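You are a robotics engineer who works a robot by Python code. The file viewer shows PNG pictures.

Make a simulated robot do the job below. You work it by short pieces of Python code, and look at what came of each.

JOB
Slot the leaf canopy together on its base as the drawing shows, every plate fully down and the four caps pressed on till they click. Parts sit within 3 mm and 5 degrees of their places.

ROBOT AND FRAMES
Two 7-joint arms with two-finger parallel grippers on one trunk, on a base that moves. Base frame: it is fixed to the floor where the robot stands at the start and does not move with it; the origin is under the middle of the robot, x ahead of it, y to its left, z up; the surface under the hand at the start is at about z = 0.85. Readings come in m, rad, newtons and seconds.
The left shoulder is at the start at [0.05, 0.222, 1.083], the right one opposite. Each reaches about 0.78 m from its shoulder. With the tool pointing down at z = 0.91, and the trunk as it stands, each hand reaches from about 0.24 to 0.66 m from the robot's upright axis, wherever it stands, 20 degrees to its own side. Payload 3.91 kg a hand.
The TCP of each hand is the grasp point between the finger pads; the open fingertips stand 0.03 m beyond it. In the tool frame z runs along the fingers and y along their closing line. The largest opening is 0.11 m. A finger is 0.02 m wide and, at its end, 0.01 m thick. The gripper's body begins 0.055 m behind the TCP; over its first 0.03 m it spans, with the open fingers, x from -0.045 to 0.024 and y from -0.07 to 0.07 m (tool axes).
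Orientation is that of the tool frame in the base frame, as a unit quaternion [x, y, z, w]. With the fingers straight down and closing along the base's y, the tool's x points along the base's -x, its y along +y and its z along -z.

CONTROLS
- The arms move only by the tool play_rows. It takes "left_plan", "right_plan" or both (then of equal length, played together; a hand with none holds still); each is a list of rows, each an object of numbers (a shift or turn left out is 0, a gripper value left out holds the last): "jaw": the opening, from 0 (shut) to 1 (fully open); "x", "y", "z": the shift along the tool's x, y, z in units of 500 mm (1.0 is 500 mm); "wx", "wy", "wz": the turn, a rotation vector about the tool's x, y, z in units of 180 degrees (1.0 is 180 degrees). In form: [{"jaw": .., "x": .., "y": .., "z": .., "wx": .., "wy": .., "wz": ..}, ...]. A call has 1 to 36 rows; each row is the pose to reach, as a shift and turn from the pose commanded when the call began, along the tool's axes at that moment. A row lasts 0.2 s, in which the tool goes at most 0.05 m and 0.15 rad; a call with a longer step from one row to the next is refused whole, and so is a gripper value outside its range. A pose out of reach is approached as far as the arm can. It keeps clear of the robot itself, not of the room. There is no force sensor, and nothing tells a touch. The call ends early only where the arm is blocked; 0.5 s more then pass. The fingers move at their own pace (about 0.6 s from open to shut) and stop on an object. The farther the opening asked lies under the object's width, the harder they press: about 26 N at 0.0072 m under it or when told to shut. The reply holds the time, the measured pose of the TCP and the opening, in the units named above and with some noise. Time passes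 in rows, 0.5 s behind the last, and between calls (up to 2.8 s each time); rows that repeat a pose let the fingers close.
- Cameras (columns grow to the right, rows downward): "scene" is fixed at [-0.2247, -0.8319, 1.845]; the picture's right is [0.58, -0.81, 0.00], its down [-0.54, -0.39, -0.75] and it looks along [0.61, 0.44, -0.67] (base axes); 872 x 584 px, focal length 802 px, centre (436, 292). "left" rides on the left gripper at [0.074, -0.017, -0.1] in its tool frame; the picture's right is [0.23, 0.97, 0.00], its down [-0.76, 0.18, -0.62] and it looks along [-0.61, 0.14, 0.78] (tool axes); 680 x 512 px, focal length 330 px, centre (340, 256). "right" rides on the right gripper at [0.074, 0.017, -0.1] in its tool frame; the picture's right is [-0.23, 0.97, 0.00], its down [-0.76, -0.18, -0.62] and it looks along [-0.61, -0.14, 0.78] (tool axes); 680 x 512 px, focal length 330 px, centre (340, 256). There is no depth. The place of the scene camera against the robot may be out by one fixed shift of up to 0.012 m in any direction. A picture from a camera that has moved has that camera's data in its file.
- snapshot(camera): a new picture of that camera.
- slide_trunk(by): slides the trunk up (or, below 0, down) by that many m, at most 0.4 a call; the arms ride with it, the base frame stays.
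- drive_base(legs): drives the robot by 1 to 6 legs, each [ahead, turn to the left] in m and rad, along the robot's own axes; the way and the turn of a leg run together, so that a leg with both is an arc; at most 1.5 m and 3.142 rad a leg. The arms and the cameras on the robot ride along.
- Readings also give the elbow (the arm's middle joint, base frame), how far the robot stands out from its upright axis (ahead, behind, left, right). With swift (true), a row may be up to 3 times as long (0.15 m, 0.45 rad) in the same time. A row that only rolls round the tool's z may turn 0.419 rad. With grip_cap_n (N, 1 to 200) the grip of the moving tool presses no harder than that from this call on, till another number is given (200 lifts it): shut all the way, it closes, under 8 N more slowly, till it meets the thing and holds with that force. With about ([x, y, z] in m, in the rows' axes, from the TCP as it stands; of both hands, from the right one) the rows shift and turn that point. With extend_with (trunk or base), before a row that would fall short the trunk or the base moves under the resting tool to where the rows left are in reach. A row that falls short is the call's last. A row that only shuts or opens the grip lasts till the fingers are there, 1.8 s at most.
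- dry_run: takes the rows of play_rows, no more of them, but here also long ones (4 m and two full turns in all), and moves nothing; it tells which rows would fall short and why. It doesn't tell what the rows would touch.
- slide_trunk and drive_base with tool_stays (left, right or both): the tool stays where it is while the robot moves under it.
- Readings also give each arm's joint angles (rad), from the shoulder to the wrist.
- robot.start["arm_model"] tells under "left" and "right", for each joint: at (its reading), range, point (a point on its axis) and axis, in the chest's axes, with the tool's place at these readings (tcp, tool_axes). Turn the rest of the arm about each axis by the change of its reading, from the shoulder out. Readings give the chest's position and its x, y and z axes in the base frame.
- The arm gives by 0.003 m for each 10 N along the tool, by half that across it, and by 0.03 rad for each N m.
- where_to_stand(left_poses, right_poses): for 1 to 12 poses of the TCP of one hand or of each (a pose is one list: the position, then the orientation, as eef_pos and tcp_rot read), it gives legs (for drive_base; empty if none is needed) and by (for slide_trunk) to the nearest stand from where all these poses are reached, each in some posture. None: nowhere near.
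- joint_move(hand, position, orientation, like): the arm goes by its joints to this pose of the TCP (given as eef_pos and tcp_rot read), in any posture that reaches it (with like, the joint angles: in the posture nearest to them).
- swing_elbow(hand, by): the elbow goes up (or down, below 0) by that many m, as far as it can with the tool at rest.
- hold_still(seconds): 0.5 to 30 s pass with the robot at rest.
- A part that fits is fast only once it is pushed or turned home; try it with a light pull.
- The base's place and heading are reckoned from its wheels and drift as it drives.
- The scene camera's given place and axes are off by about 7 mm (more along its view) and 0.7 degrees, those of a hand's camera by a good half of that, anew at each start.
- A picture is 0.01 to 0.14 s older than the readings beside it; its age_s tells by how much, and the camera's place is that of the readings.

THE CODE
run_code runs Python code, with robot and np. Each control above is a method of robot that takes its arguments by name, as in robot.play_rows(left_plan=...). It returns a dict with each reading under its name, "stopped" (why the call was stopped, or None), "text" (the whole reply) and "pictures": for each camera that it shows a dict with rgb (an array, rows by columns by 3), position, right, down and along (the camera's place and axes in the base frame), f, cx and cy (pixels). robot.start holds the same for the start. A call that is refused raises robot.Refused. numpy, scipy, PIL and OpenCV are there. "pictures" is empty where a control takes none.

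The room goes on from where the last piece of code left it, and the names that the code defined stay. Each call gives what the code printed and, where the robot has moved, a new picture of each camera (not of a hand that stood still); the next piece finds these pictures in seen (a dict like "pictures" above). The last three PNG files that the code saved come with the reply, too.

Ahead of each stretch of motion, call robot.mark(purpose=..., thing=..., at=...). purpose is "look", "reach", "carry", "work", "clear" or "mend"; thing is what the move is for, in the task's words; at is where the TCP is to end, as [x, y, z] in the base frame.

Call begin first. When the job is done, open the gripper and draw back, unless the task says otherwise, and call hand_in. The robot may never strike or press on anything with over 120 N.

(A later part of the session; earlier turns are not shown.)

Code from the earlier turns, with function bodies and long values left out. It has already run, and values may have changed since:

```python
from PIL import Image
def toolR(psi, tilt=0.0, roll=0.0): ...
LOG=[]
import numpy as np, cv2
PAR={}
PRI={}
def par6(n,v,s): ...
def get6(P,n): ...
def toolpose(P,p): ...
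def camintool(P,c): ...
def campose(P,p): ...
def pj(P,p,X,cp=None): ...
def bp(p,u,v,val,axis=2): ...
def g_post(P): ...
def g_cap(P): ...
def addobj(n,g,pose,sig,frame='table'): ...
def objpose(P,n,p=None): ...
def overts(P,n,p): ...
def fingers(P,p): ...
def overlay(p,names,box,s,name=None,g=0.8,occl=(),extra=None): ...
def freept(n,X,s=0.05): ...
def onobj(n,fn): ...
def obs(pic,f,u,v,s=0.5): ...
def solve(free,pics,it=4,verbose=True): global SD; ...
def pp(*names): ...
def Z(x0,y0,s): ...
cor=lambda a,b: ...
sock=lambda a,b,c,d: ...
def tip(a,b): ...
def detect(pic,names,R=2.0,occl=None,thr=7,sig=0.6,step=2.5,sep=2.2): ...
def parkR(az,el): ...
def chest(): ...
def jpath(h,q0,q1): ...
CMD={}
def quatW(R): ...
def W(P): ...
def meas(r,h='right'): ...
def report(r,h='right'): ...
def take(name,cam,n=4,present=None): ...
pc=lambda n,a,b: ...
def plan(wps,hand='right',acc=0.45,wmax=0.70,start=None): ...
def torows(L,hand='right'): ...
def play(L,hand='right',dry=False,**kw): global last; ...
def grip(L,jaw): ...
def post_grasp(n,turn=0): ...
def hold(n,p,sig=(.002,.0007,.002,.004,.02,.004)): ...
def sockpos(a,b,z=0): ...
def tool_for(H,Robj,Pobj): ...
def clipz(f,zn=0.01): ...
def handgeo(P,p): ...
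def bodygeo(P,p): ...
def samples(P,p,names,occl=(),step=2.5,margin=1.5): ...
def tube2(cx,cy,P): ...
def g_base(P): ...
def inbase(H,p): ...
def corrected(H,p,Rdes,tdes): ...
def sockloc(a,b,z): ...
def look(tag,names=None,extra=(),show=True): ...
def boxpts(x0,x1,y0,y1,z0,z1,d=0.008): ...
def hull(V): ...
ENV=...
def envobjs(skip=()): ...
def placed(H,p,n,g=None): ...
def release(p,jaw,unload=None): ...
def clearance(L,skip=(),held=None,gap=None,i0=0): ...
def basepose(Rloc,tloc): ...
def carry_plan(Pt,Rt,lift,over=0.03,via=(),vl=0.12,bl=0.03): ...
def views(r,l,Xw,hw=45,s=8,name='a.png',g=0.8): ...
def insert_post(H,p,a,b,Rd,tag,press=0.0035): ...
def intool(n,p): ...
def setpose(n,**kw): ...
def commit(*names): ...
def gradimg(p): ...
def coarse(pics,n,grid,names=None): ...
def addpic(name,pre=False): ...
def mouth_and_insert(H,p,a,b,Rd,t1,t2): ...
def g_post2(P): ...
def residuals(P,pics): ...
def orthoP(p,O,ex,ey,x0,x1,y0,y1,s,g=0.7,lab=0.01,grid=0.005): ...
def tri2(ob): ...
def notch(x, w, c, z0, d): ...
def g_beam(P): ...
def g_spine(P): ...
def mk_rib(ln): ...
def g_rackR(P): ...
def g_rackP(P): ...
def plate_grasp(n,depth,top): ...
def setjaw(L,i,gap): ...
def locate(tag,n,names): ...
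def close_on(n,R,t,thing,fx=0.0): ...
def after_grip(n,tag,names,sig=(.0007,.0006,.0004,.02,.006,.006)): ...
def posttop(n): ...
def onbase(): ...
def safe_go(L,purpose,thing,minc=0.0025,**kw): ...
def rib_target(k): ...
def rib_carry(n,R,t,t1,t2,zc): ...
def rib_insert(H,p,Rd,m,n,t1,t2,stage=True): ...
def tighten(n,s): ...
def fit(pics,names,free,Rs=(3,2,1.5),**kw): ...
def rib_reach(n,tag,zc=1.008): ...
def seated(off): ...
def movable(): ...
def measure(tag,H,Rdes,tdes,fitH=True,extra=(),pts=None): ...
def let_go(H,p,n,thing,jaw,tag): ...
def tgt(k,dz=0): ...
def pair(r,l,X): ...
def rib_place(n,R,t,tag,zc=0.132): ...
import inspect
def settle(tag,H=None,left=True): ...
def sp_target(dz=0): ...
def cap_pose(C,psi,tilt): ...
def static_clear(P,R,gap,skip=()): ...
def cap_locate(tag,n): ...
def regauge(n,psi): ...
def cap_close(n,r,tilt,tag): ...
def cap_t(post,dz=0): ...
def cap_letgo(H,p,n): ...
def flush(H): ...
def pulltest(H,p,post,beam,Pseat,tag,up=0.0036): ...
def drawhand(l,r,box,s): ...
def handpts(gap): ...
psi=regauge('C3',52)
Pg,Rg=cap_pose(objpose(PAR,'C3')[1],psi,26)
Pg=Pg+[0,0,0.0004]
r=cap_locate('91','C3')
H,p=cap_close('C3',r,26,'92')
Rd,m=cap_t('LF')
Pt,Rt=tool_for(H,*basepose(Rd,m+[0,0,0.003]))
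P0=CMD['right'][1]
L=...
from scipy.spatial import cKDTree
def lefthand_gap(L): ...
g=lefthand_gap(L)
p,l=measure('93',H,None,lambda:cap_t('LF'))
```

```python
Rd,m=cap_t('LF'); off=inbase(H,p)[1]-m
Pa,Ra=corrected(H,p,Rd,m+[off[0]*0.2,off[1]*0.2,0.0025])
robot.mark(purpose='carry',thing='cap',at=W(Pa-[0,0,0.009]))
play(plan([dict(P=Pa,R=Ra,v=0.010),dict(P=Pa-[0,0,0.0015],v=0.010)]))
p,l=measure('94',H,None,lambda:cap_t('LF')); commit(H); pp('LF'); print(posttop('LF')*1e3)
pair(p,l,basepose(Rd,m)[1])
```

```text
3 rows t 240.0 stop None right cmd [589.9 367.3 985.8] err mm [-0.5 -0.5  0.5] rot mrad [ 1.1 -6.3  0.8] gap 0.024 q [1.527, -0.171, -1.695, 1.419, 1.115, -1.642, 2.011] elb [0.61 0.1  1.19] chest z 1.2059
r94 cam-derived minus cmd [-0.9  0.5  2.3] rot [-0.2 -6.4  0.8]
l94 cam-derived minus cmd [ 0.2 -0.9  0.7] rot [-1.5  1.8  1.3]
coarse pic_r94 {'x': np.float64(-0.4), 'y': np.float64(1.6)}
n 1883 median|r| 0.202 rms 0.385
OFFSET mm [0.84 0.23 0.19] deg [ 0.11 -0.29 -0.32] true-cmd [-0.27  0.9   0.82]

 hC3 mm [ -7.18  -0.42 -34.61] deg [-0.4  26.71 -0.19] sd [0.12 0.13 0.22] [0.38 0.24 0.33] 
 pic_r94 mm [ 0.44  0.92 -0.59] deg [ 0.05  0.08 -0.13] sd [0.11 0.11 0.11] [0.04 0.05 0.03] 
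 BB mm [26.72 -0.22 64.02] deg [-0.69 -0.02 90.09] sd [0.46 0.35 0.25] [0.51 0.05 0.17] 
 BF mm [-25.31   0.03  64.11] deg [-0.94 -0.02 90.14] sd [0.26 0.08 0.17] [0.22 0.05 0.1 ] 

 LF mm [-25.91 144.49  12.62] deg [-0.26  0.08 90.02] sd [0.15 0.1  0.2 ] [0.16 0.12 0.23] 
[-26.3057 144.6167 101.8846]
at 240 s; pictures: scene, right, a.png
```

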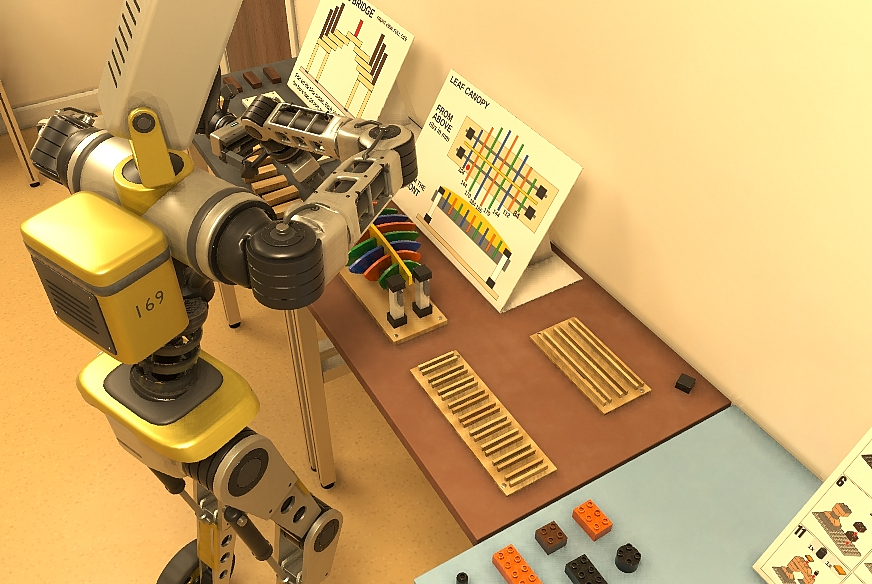

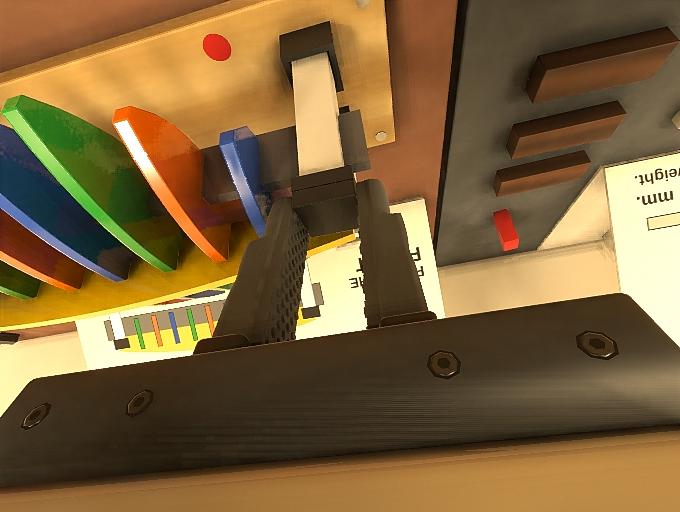

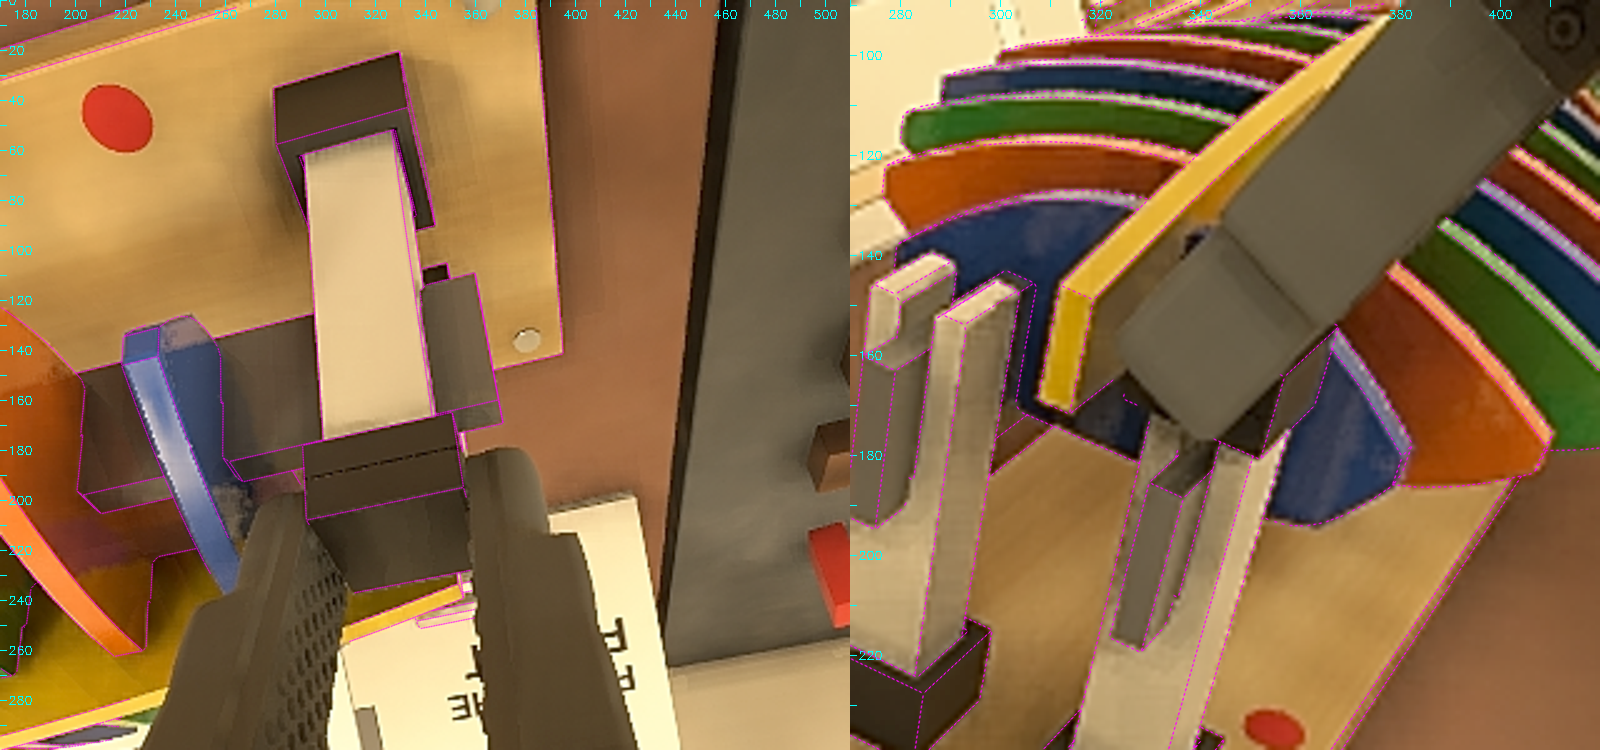

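```python
R_,P_=CMD['right']; P1=P_+[-0.0009,-0.0002,0.0]; P2=P1-[0,0,0.0033]
robot.mark(purpose='carry',thing='cap',at=W(P1-[0,0,0.006]))
play([(P1,R_,None),(P1*0.7+P2*0.3,R_,None),(P2,R_,None)])
p,l=measure('95',H,None,lambda:cap_t('LF')); commit(H); pp('LF'); print(posttop('LF')*1e3,inbase(H,p)[1]*1e3)
pair(p,l,basepose(Rd,m)[1])
```

```text
3 rows t 240.8 stop None right cmd [589.  367.1 982.5] err mm [ 0.3  0.2 -0.5] rot mrad [ 1.1 -6.3  0.8] gap 0.024 q [1.52, -0.173, -1.7, 1.421, 1.11, -1.641, 2.016] elb [0.6  0.1  1.19] chest z 1.2059
r95 cam-derived minus cmd [-0.4  0.5  0.4] rot [ 0.1 -5.6  1.5]
l95 cam-derived minus cmd [ 0.2 -0.9  0.6] rot [-1.5  1.9  1.3]
coarse pic_r95 {'x': np.float64(-0.4), 'y': np.float64(0.0)}
n 1861 median|r| 0.206 rms 0.396
OFFSET mm [-0.25 -0.14 -3.51] deg [-0.02 -0.3  -0.41] true-cmd [-0.45  0.7   0.46]

 hC3 mm [ -7.12  -0.44 -34.69] deg [-0.54 26.66 -0.23] sd [0.12 0.14 0.21] [0.38 0.24 0.33] 
 pic_r95 mm [-0.36  0.37  0.51] deg [ 0.01  0.07 -0.13] sd [0.1  0.1  0.11] [0.04 0.05 0.03] 
 BB mm [26.75 -0.2  64.  ] deg [-0.7  -0.02 90.08] sd [0.46 0.35 0.25] [0.51 0.05 0.17] 
 BF mm [-25.33   0.06  64.17] deg [-0.94 -0.03 90.15] sd [0.28 0.08 0.17] [0.23 0.05 0.1 ] 

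 LF mm [-25.89 144.49  12.62] deg [-0.22  0.05 90.07] sd [0.16 0.11 0.2 ] [0.17 0.13 0.23] 
[-26.2329 144.5709 101.8849] [-26.4877 144.43    98.37  ]
at 241 s; pictures: scene, right, a.png
```

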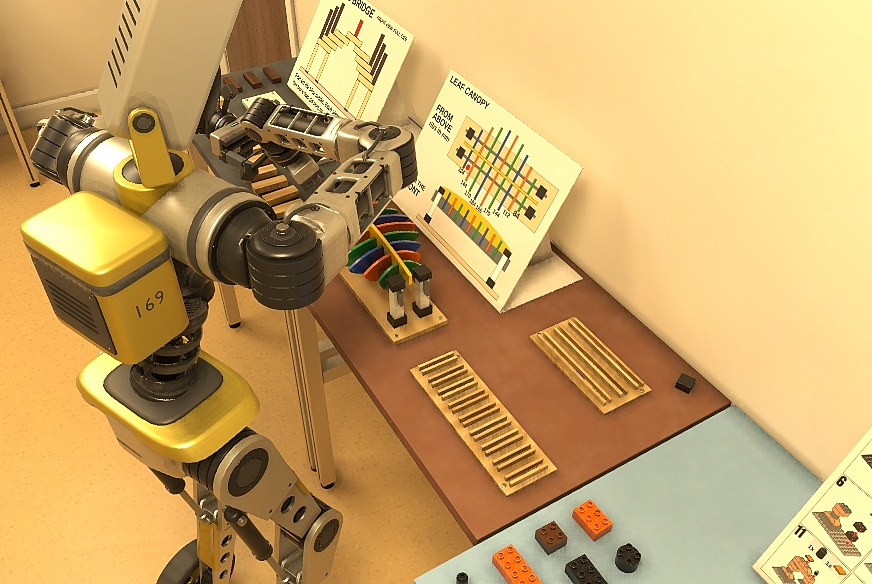

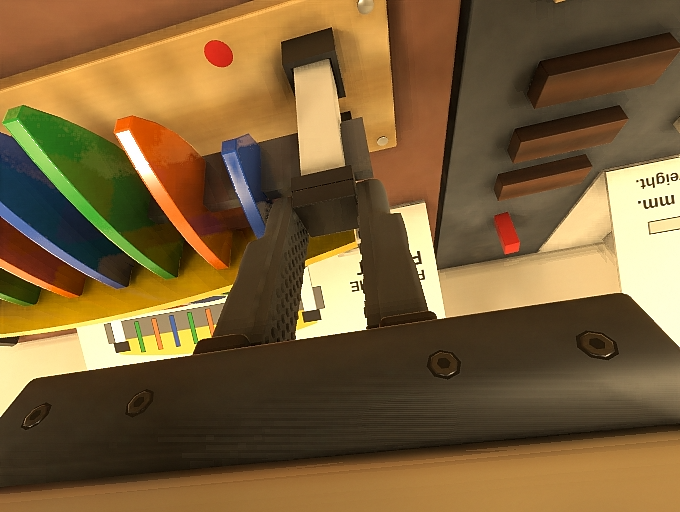

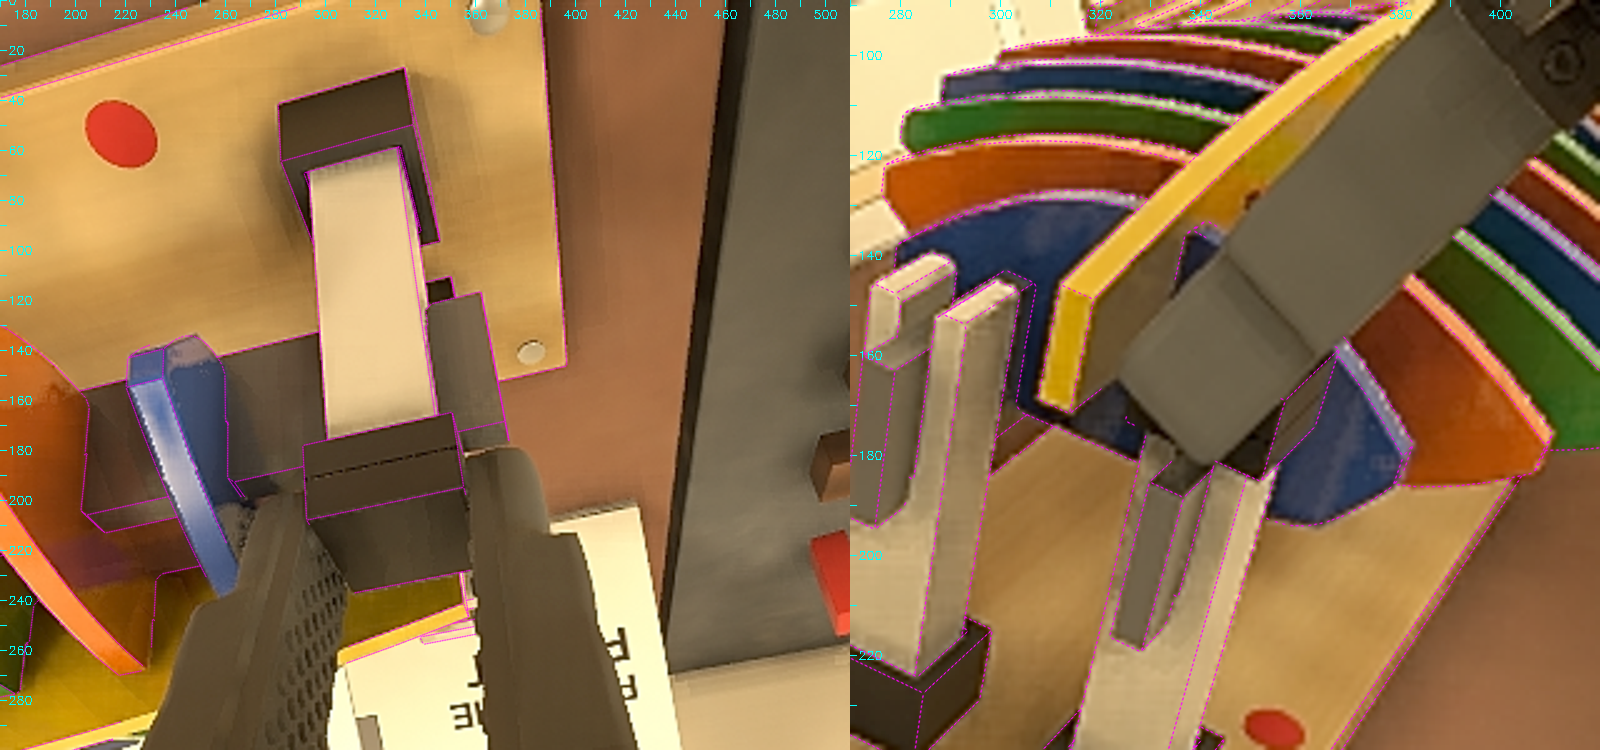

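```python
R_,P_=CMD['right']; Pseat=P_-[0,0,0.0029]; Pb=Pseat+[0.0022,0,-0.0076]
robot.mark(purpose='work',thing='cap',at=W(Pseat))
play(plan([dict(P=Pseat,v=0.014),dict(P=Pb,v=0.014)]))
p,l=measure('96',H,None,lambda:cap_t('LF')); pp('LF'); print(posttop('LF')*1e3,inbase(H,p)[1]*1e3)
pair(p,l,basepose(Rd,m)[1])
```

```text
4 rows t 241.8 stop None right cmd [591.2 367.1 972. ] err mm [-2.2  0.3  6.8] rot mrad [ 0.7 -4.4  0.7] gap 0.024 q [1.513, -0.175, -1.714, 1.41, 1.107, -1.623, 2.014] elb [0.6  0.1  1.19] chest z 1.2085
r96 cam-derived minus cmd [-3.4  0.3  7.7] rot [ 1.7 -5.1  2.1]
l96 cam-derived minus cmd [-2.1 -0.9  0.7] rot [ 0.1 -0.4  0.4]
coarse pic_r96 {'x': np.float64(0.8), 'y': np.float64(0.0)}
n 1848 median|r| 0.214 rms 0.389
OFFSET mm [-0.37 -0.05 -6.72] deg [-0.03 -0.16 -0.43] true-cmd [-2.3   0.86  7.72]

 hC3 mm [ -7.13  -0.46 -34.63] deg [-0.64 26.76 -0.28] sd [0.12 0.14 0.21] [0.38 0.24 0.34] 
 pic_r96 mm [0.49 0.57 0.45] deg [-0.02  0.08 -0.09] sd [0.1  0.1  0.11] [0.04 0.05 0.03] 
 BB mm [26.82 -0.2  64.  ] deg [-0.74 -0.02 90.04] sd [0.45 0.35 0.25] [0.5  0.05 0.17] 
 BF mm [-25.26   0.1   64.08] deg [-1.   -0.03 90.1 ] sd [0.24 0.09 0.16] [0.22 0.05 0.1 ] 

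 LF mm [-25.8  144.6   12.62] deg [-0.01  0.04 90.1 ] sd [0.16 0.11 0.2 ] [0.18 0.14 0.23] 
[-25.8131 144.6684 101.8855] [-26.1876 144.6169  95.1689]
at 242 s; pictures: scene, right, a.png
```

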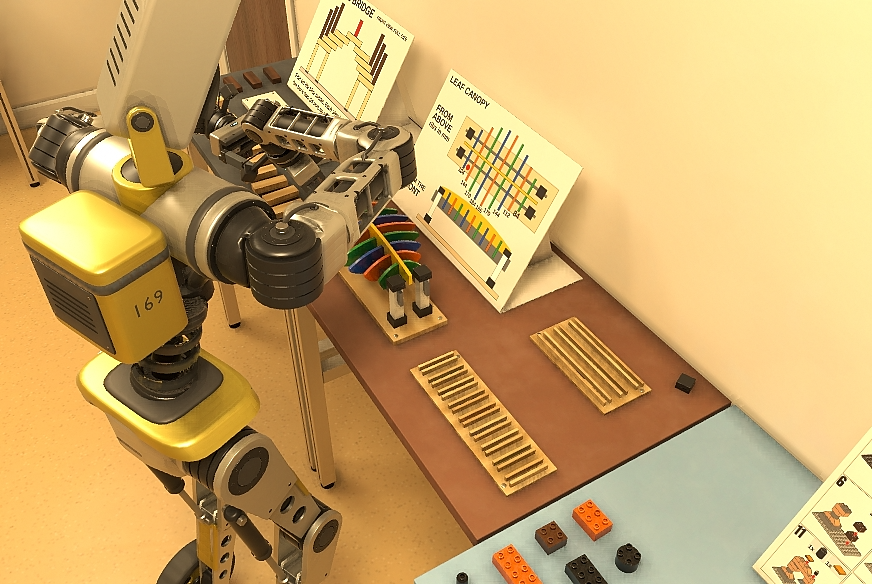

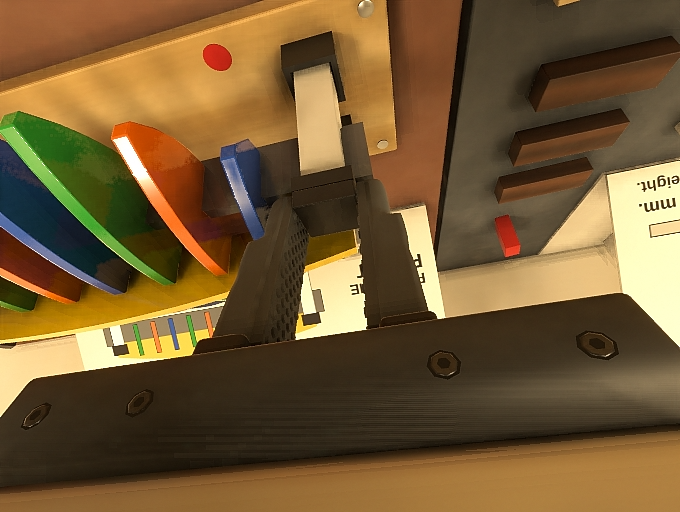

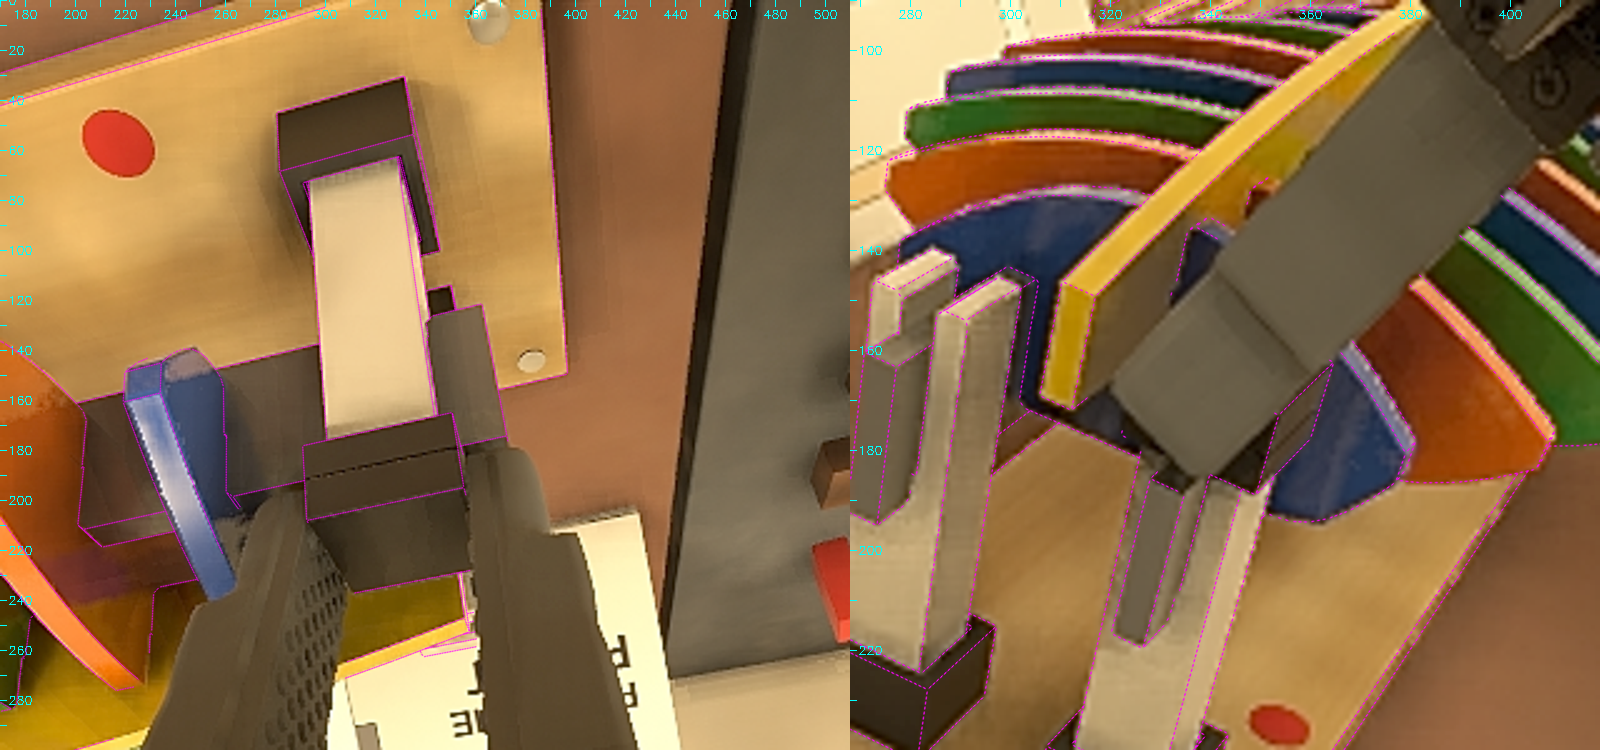

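```python
commit(H); Pseat=Pb+[-0.0021,0,0.0075]
p2,l2=pulltest(H,p,'LF','BF',Pseat,'97',up=0.003)
a=np.hstack([l['rgb'][110:230,270:430],l2['rgb'][110:230,270:430]]); Image.fromarray(a).resize((1600,600),Image.BICUBIC).save('b.png')
```

```text
3 rows t 242.7 stop None right cmd [589.1 367.1 982.5] err mm [-0.8 -0.9 -1.3] rot mrad [3.6 0.7 1.9] gap 0.024 q [1.518, -0.166, -1.703, 1.422, 1.112, -1.632, 2.014] elb [0.6  0.1  1.19] chest z 1.2076
r97 cam-derived minus cmd [-1.  -0.7 -1. ] rot [2.  2.1 0.2]
l97 cam-derived minus cmd [1.5 0.6 0. ] rot [-1.9  1.6  1.5]
coarse pic_r97 {'x': np.float64(1.2), 'y': np.float64(1.6)}
n 1772 median|r| 0.192 rms 0.374
OFFSET mm [-0.28  0.   -4.6 ] deg [-0.02  0.19 -0.5 ] true-cmd [ 0.01  0.07 -0.61]

 hC3 mm [ -7.13  -0.46 -34.63] deg [-0.64 26.76 -0.28] sd [0. 0. 0.] [0. 0. 0.] 
 pic_r97 mm [0.92 0.85 0.52] deg [-0.03  0.02 -0.03] sd [0.11 0.12 0.13] [0.05 0.05 0.03] 
 BB mm [26.78 -0.22 64.  ] deg [-0.7  -0.02 90.07] sd [0.46 0.35 0.25] [0.5  0.05 0.17] 
 BF mm [-25.19   0.09  65.11] deg [-0.66 -0.45 90.14] sd [0.33 0.09 0.4 ] [0.22 0.15 0.13] 
n 1775 median|r| 0.195 rms 0.41

 BB mm [26.81 -0.22 63.99] deg [-0.7  -0.02 90.06] sd [0.47 0.36 0.26] [0.52 0.05 0.17] 
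 BF mm [-25.14   0.06  65.02] deg [-0.6  -0.49 90.16] sd [0.34 0.09 0.4 ] [0.22 0.15 0.13] 
 K-4 mm [   0.   -112.27   68.3 ] deg [-0.13  0.   -0.18] sd [0.6 0.4 2. ] [0.69 1.15 0.34] 
 K-3 mm [  0.37 -84.23  67.87] deg [-0.05  0.    0.04] sd [0.6 0.4 2. ] [0.69 1.15 0.34] 
 K-2 mm [  0.32 -55.79  67.73] deg [ 0.35 -0.19 -0.04] sd [0.6 0.4 2. ] [0.69 1.15 0.34] 
 K-1 mm [  0.14 -28.38  68.49] deg [0.44 1.07 0.29] sd [0.47 0.38 0.35] [0.58 0.63 0.34] 
 K0 mm [-0.39 -0.54 68.97] deg [-0.84  1.12  0.04] sd [0.36 0.36 0.29] [0.46 0.32 0.33] 
 K1 mm [-0.07 27.59 68.94] deg [-0.23  1.08  0.24] sd [0.32 0.33 0.25] [0.37 0.22 0.25] 
 K2 mm [ 0.05 56.07 69.01] deg [0.09 1.17 0.56] sd [0.17 0.21 0.21] [0.21 0.18 0.18] 
 K3 mm [ 0.31 84.44 69.62] deg [-0.3   0.89  0.83] sd [0.19 0.19 0.25] [0.19 0.23 0.17] 
 K4 mm [  0.04 112.23  69.33] deg [-0.29  2.02  0.68] sd [0.24 0.22 0.23] [0.27 0.25 0.23] 
 SPN mm [ 1.15  0.14 92.82] deg [ 0.15 -0.25 89.88] sd [0.38 0.24 0.23] [0.32 0.07 0.14] 
cap rose 2.15 beam end rose 2.11
at 243 s; pictures: scene, a.png, b.png
```

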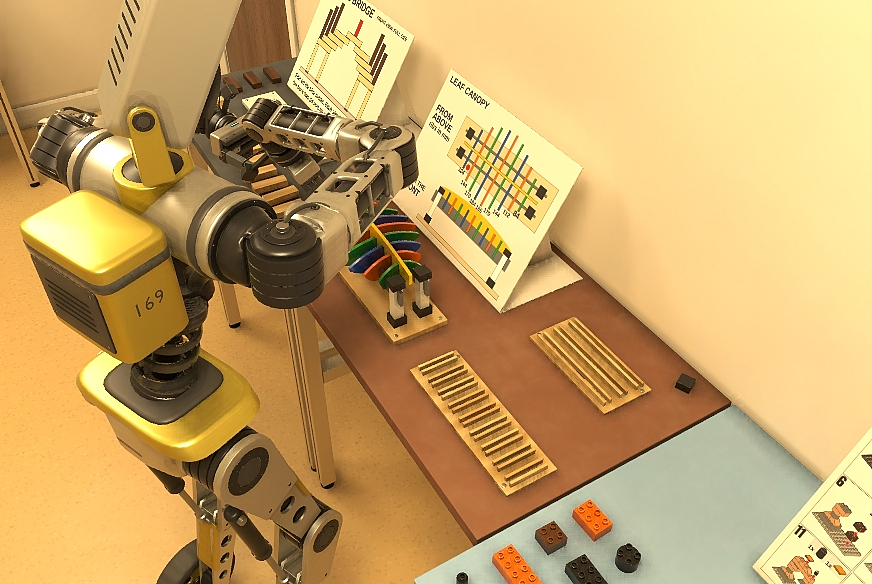

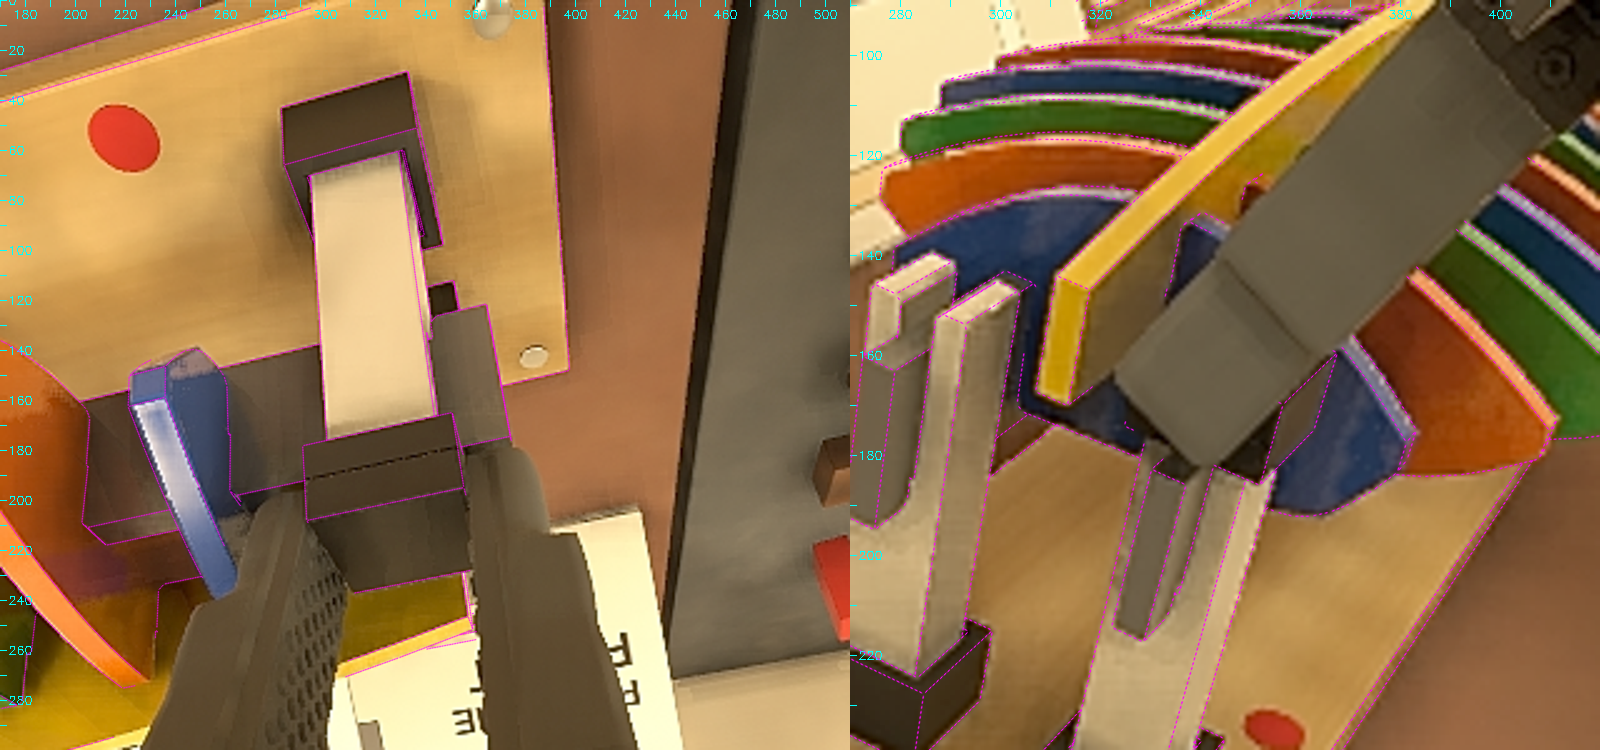

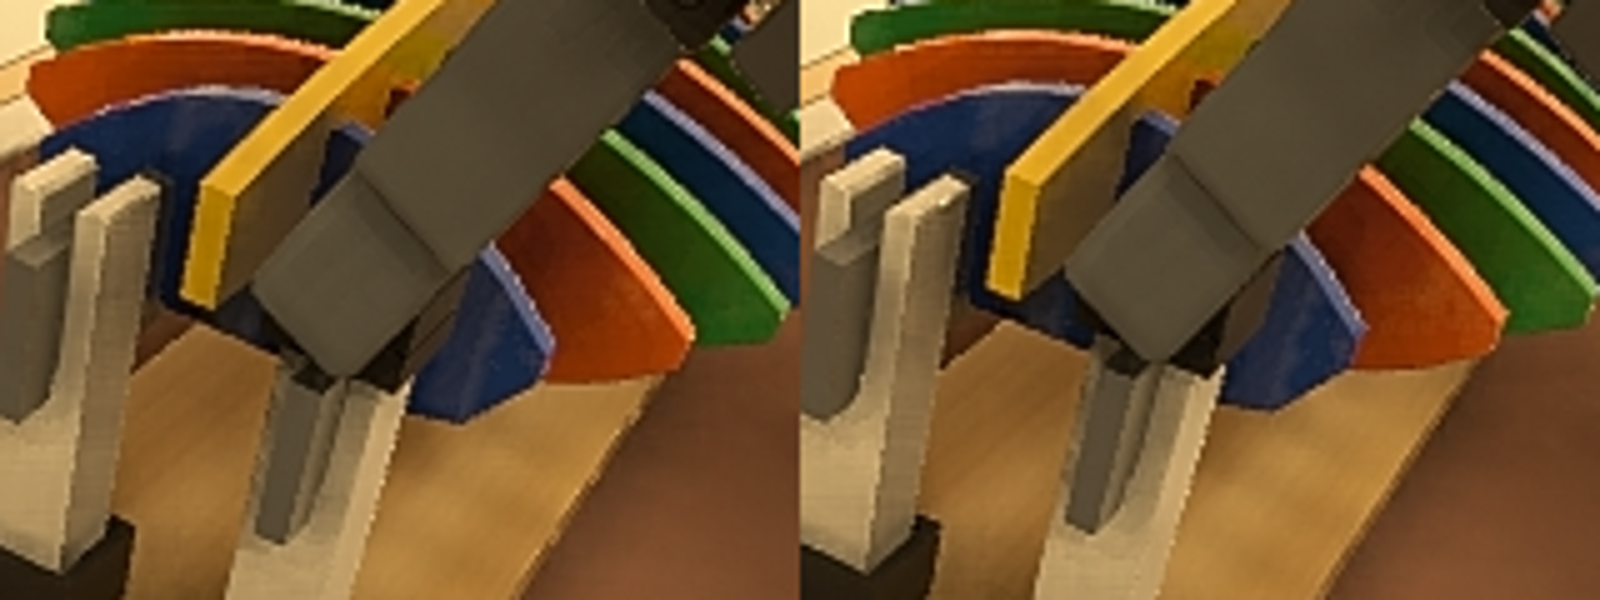

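```python
Pb=Pseat+[0.0008,0,-0.003]
robot.mark(purpose='work',thing='cap',at=W(Pseat))
play(plan([dict(P=Pb,v=0.014)]))
p,l=measure('98',H,None,lambda:cap_t('LF'),fitH=False); pp('LF',*[x for x in movable() if x[0] in 'KS']); z=inbase(H,p)[1][2]; print(inbase(H,p)[1]*1e3)
assert z<0.0957
placed(H,p,'cLF'); tighten('cLF',(.0006,.0006,.0004,.01,.01,.01))
robot.mark(purpose='clear',thing='cap',at=W(Pseat)); R_=CMD['right'][0]; play([(Pseat,R_,None),(Pseat,R_,0.029)])
psi=regauge('C4',24); Pg,Rg=cap_pose(objpose(PAR,'C4')[1],psi,18); Pg=Pg+[0,0,0.0004]; P0=CMD['right'][1]; print(Pg)
L=plan([dict(P=P0+[0,0,0.044],v=0.10,b=0.018),dict(P=[0.60,0.27,1.028],b=0.04),dict(P=[0.68,0.0,1.022],R=toolR(12,21),b=0.07),dict(P=Pg+[-0.04,0.006,0.06],R=Rg,b=0.035),dict(P=Pg+[-0.007,-0.003,0.024],b=0.012),dict(P=Pg,v=0.06)])
L=setjaw(L,5,0.035)
print(lefthand_gap(L[:6]))
safe_go(L,'reach','cap',i0=1,minc=0.001)
r=cap_locate('99','C4')
```

```text
3 rows t 243.5 stop None right cmd [589.9 367.1 976.5] err mm [-0.7  0.7  4. ] rot mrad [-1.   3.6  0.8] gap 0.024 q [1.511, -0.171, -1.705, 1.41, 1.108, -1.628, 2.009] elb [0.61 0.1  1.19] chest z 1.209
r98 cam-derived minus cmd [-1.6 -0.3  3.6] rot [-0.4  1.9  1.4]
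l98 cam-derived minus cmd [-0.4 -1.4 -0.7] rot [ 0.  -0.1  0.2]
coarse pic_r98 {'x': np.float64(0.0), 'y': np.float64(0.8)}
n 1792 median|r| 0.201 rms 0.389
OFFSET mm [-0.36 -0.01 -6.67] deg [-0.16  0.23 -0.45] true-cmd [-0.65  0.79  3.33]

 hC3 mm [ -7.13  -0.46 -34.63] deg [-0.64 26.76 -0.28] sd [0. 0. 0.] [0. 0. 0.] 
 pic_r98 mm [ 0.48  0.62 -0.47] deg [-0.03  0.06 -0.09] sd [0.1  0.1  0.11] [0.04 0.05 0.03] 
 BB mm [26.8  -0.22 64.  ] deg [-0.82 -0.02 90.05] sd [0.45 0.35 0.25] [0.5  0.05 0.17] 
 BF mm [-25.24   0.05  64.06] deg [-0.92 -0.04 90.09] sd [0.26 0.08 0.16] [0.22 0.05 0.1 ] 

 LF mm [-25.81 144.53  12.62] deg [ 0.06 -0.04 90.08] sd [0.16 0.1  0.2 ] [0.18 0.13 0.23] 
 K-4 mm [   0.   -112.27   68.3 ] deg [-0.13  0.   -0.18] sd [0.6 0.4 0.4] [0.69 0.29 0.34] 
 K-3 mm [  0.37 -84.23  67.87] deg [-0.05  0.    0.04] sd [0.6 0.4 0.4] [0.69 0.29 0.34] 
 K-2 mm [  0.32 -55.79  67.73] deg [ 0.35 -0.19 -0.04] sd [0.6 0.4 0.4] [0.69 0.29 0.34] 
 K-1 mm [  0.22 -28.32  67.95] deg [0.08 0.02 0.24] sd [0.37 0.36 0.22] [0.55 0.27 0.34] 
 K0 mm [-0.14 -0.39 68.28] deg [-0.93 -0.12 -0.07] sd [0.33 0.35 0.2 ] [0.45 0.19 0.3 ] 
 K1 mm [ 0.11 27.68 68.17] deg [-0.41 -0.27  0.03] sd [0.27 0.29 0.18] [0.36 0.16 0.21] 
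 K2 mm [ 0.34 56.28 68.27] deg [-0.18 -0.53  0.59] sd [0.15 0.2  0.17] [0.19 0.15 0.16] 
 K3 mm [ 0.62 84.44 68.53] deg [-0.41 -0.79  0.67] sd [0.17 0.17 0.18] [0.18 0.17 0.14] 
 K4 mm [  0.51 112.09  68.19] deg [-0.22  0.06  0.28] sd [0.19 0.21 0.18] [0.26 0.17 0.22] 
 SPN mm [ 0.75  0.32 92.14] deg [-1.1  -0.06 89.98] sd [0.35 0.22 0.17] [0.32 0.06 0.13] 
[-26.0734 144.457   95.2145]
2 rows t 244.4 stop None right cmd [589.1 367.1 979.5] err mm [0.8 0.3 0.6] rot mrad [-1.6 -0.9 -1.8] gap 0.0288 q [1.511, -0.175, -1.705, 1.414, 1.108, -1.632, 2.014] elb [0.6  0.1  1.19] chest z 1.2075
[ 0.94   -0.2877  0.8849]
0.0500249713473503
clear: fing-cLF 2@1, fing-K4 2@1, fing-table 2@24, fing-C4 5@23, fing-LF 5@1, fing-BF 7@1, fing-SPN 10@2, body-wall 11@24, fing-wall 17@24, fing-K3 23@3
24 rows; dry: every row is in reach
24 rows t 249.6 stop None right cmd [ 940.  -287.7  884.9] err mm [0.8 1.1 0.2] rot mrad [1.1 1.6 0.3] gap 0.0348 q [1.227, 0.944, -1.618, 0.309, 2.056, -1.045, -0.771] elb [ 0.62 -0.22  1.15] chest z 1.2076
r99 cam-derived minus cmd [0.8 0.6 0.8] rot [ 0.8 -0.4 -0. ]
coarse C4 {'x': np.float64(0.0), 'y': np.float64(0.0), 'c': np.float64(0.0)}
n 170 median|r| 0.314 rms 0.534
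n 761 median|r| 0.435 rms 0.915
in hand [ -6.33  -0.28 -34.39] [ 0.27 18.38  0.87] true-cmd [0.9 0.8 0.1]

 C4 mm [ 945.44 -285.26   -0.04] deg [-0.01  0.02 25.02] sd [0.11 0.07 0.09] [0.06 0.06 0.25] 
 pic_r99 mm [ 0.09 -0.02 -0.42] deg [-0.02 -0.37  0.01] sd [0.04 0.06 0.1 ] [0.06 0.06 0.03]
at 250 s; pictures: scene, right, b.png
```

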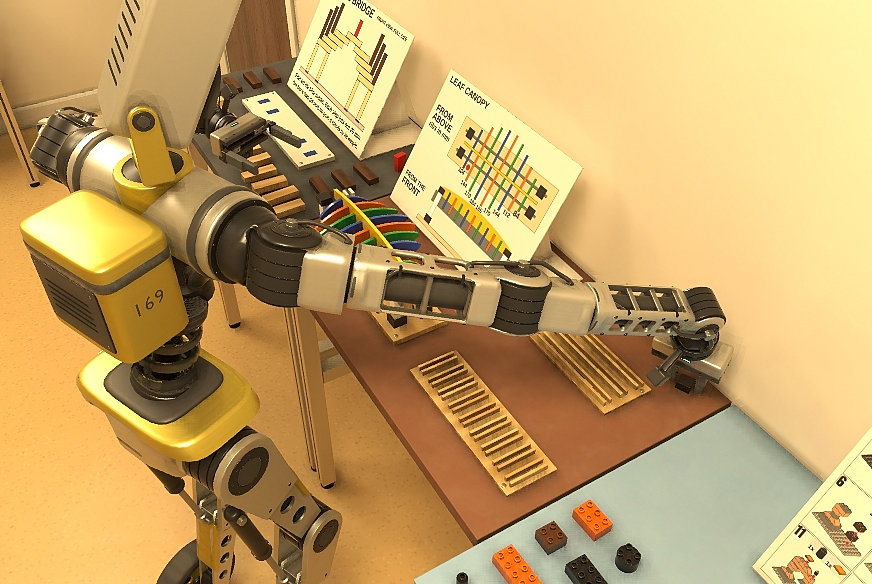

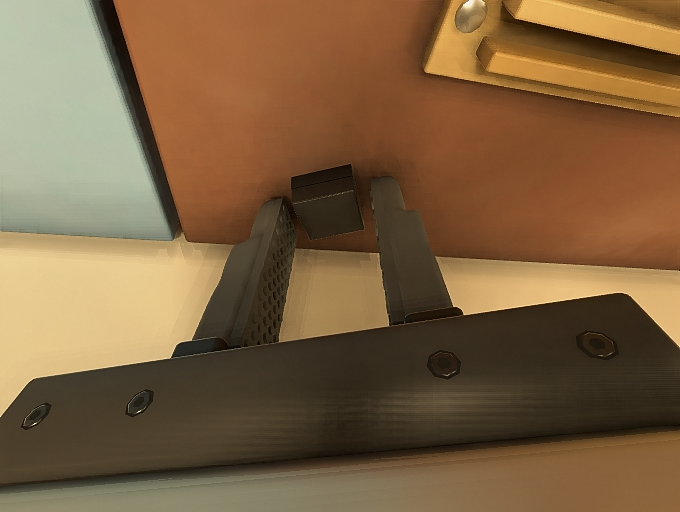

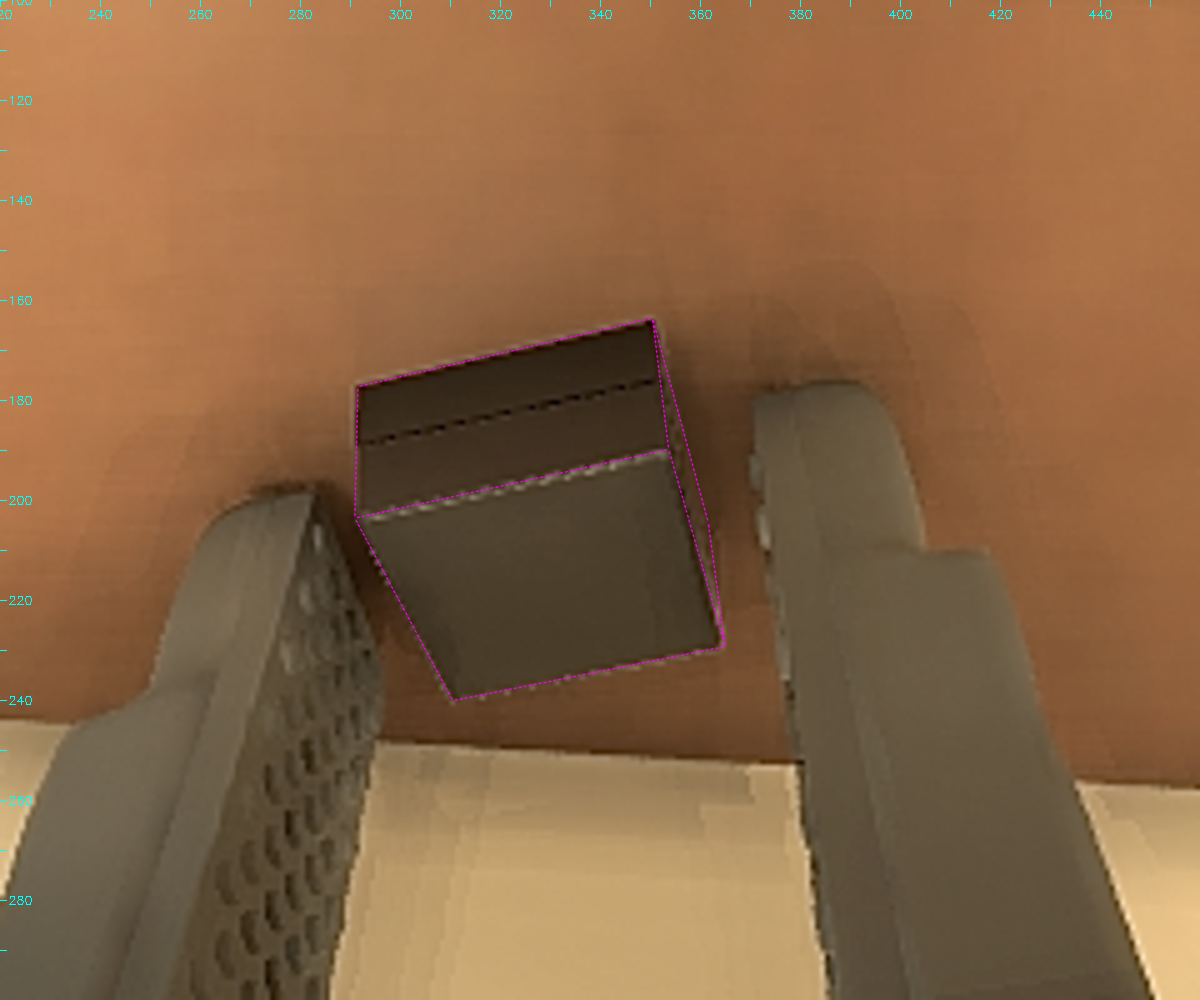

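```python
exec(inspect.getsource(cap_close).replace('>0.0007','>0.002'))
H,p=cap_close('C4',r,18,'100')
flush(H); fit(['r100'],[H],[H],Rs=(2,1.5),step=1.2); pp(H)
for k in 'xzb': PRI[H+'.'+k]=PAR[H+'.'+k]
assert 0.0225<LOG[-1]['right_finger_gap']<0.025
Rd,m=cap_t('LB'); Pt,Rt=tool_for(H,*basepose(Rd,m+[0.0003,-0.0008,0.003])); P0=CMD['right'][1]; print(Pt)
L=plan([dict(P=P0+[-0.008,-0.002,0.026],v=0.10,b=0.014),dict(P=[0.88,-0.25,0.96],R=toolR(23,18),b=0.04),dict(P=[0.665,0.01,1.030],R=toolR(9,18),b=0.07),dict(P=[Pt[0]+0.004,0.26,1.032],R=Rt,b=0.05),dict(P=Pt+[0,0,0.034],b=0.016),dict(P=Pt,v=0.05)])
g=lefthand_gap(L[-8:]); print('left hand gap',g); assert g>0.015
safe_go(L,'carry','cap',held=H,i0=2,minc=0.002)
p,l=measure('101',H,None,lambda:cap_t('LB')); commit(H); pp('LF','LB','cLF'); print(posttop('LF')*1e3,posttop('LB')*1e3)
pair(p,l,basepose(Rd,m)[1])
```

```text
shift [-1.15 -0.58 -0.24]
1 rows t 250.1 stop None right cmd [ 940.  -287.7  884.9] err mm [0.8 1.1 0.2] rot mrad [1.1 1.6 0.3] gap 0.0241 q [1.225, 0.946, -1.618, 0.309, 2.056, -1.045, -0.771] elb [ 0.62 -0.22  1.14] chest z 1.2076
r100 cam-derived minus cmd [0.8 0.6 0.8] rot [ 1.1 -0.7  0.1]
coarse pic_r100 {'x': np.float64(0.0), 'y': np.float64(-0.8)}
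n 489 median|r| 0.784 rms 1.247

 hC4 mm [ -6.38  -0.3  -33.96] deg [ 0.35 18.45  0.86] sd [0. 0. 0.] [0. 0. 0.] 
coarse hC4 {'x': np.float64(-0.4), 'y': np.float64(0.4)}
n 654 median|r| 0.62 rms 1.109

 hC4 mm [ -6.33  -0.27 -34.28] deg [-0.18 18.61  0.6 ] sd [0.13 0.13 0.24] [0.43 0.17 0.32] 
n 655 median|r| 0.62 rms 1.114

 hC4 mm [ -6.32  -0.38 -34.31] deg [-0.64 18.68  0.31] sd [0.13 0.12 0.24] [0.36 0.17 0.28] 
[0.6455 0.3678 0.9897]
left hand gap 0.054804226659306086
clear: part-LB 3@25, fing-K4 5@25, fing-LB 6@25, part-BB 10@25, part-SPN 10@25, fing-SPN 11@25, fing-BB 13@25, part-K4 16@23, part-table 16@2, body-wall 17@2, fing-table 20@2
25 rows; dry: every row is in reach
25 rows t 255.5 stop None right cmd [645.5 367.8 989.7] err mm [-0.6 -1.1 -0.2] rot mrad [ 0.8  0.1 -1. ] gap 0.0241 q [1.559, -0.094, -1.682, 1.258, 1.271, -1.515, 1.789] elb [0.62 0.08 1.2 ] chest z 1.2068
r101 cam-derived minus cmd [ 0.1 -1.8  2. ] rot [ 0.9 -0.1 -1.7]
l101 cam-derived minus cmd [ 0.  -1.1 -1.2] rot [-0.4  0.5  0.2]
coarse pic_r101 {'x': np.float64(0.0), 'y': np.float64(0.8)}
n 2057 median|r| 0.179 rms 0.342
OFFSET mm [-0.31 -0.87  3.82] deg [ 0.23 -0.09  0.13] true-cmd [-0.33 -0.63  0.72]

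 hC4 mm [ -6.56  -0.21 -34.09] deg [-0.38 18.63  0.52] sd [0.14 0.13 0.24] [0.36 0.21 0.28] 
 pic_r101 mm [-0.11  0.84 -0.17] deg [-0.01 -0.03  0.02] sd [0.13 0.11 0.11] [0.05 0.05 0.05] 
 BB mm [26.58  0.18 64.1 ] deg [-0.9  -0.03 90.06] sd [0.36 0.11 0.23] [0.37 0.05 0.13] 
 BF mm [-25.58  -0.01  63.95] deg [-0.46 -0.04 90.08] sd [0.18 0.11 0.16] [0.17 0.05 0.07] 

 LF mm [-25.82 144.55  12.62] deg [-0.16  0.02 90.03] sd [0.16 0.19 0.2 ] [0.19 0.21 0.26] 
 LB mm [ 26.37 144.62  12.57] deg [-0.41  0.08 90.01] sd [0.15 0.16 0.19] [0.17 0.21 0.24] 
 cLF mm [-26.32 144.66  95.47] deg [-0.27  0.82  0.08] sd [0.11 0.11 0.14] [0.21 0.16 0.15] 
[-26.0725 144.5716 101.8851] [ 25.7264 144.7519 101.8323]
at 255 s; pictures: scene, right, b.png, a.png
```

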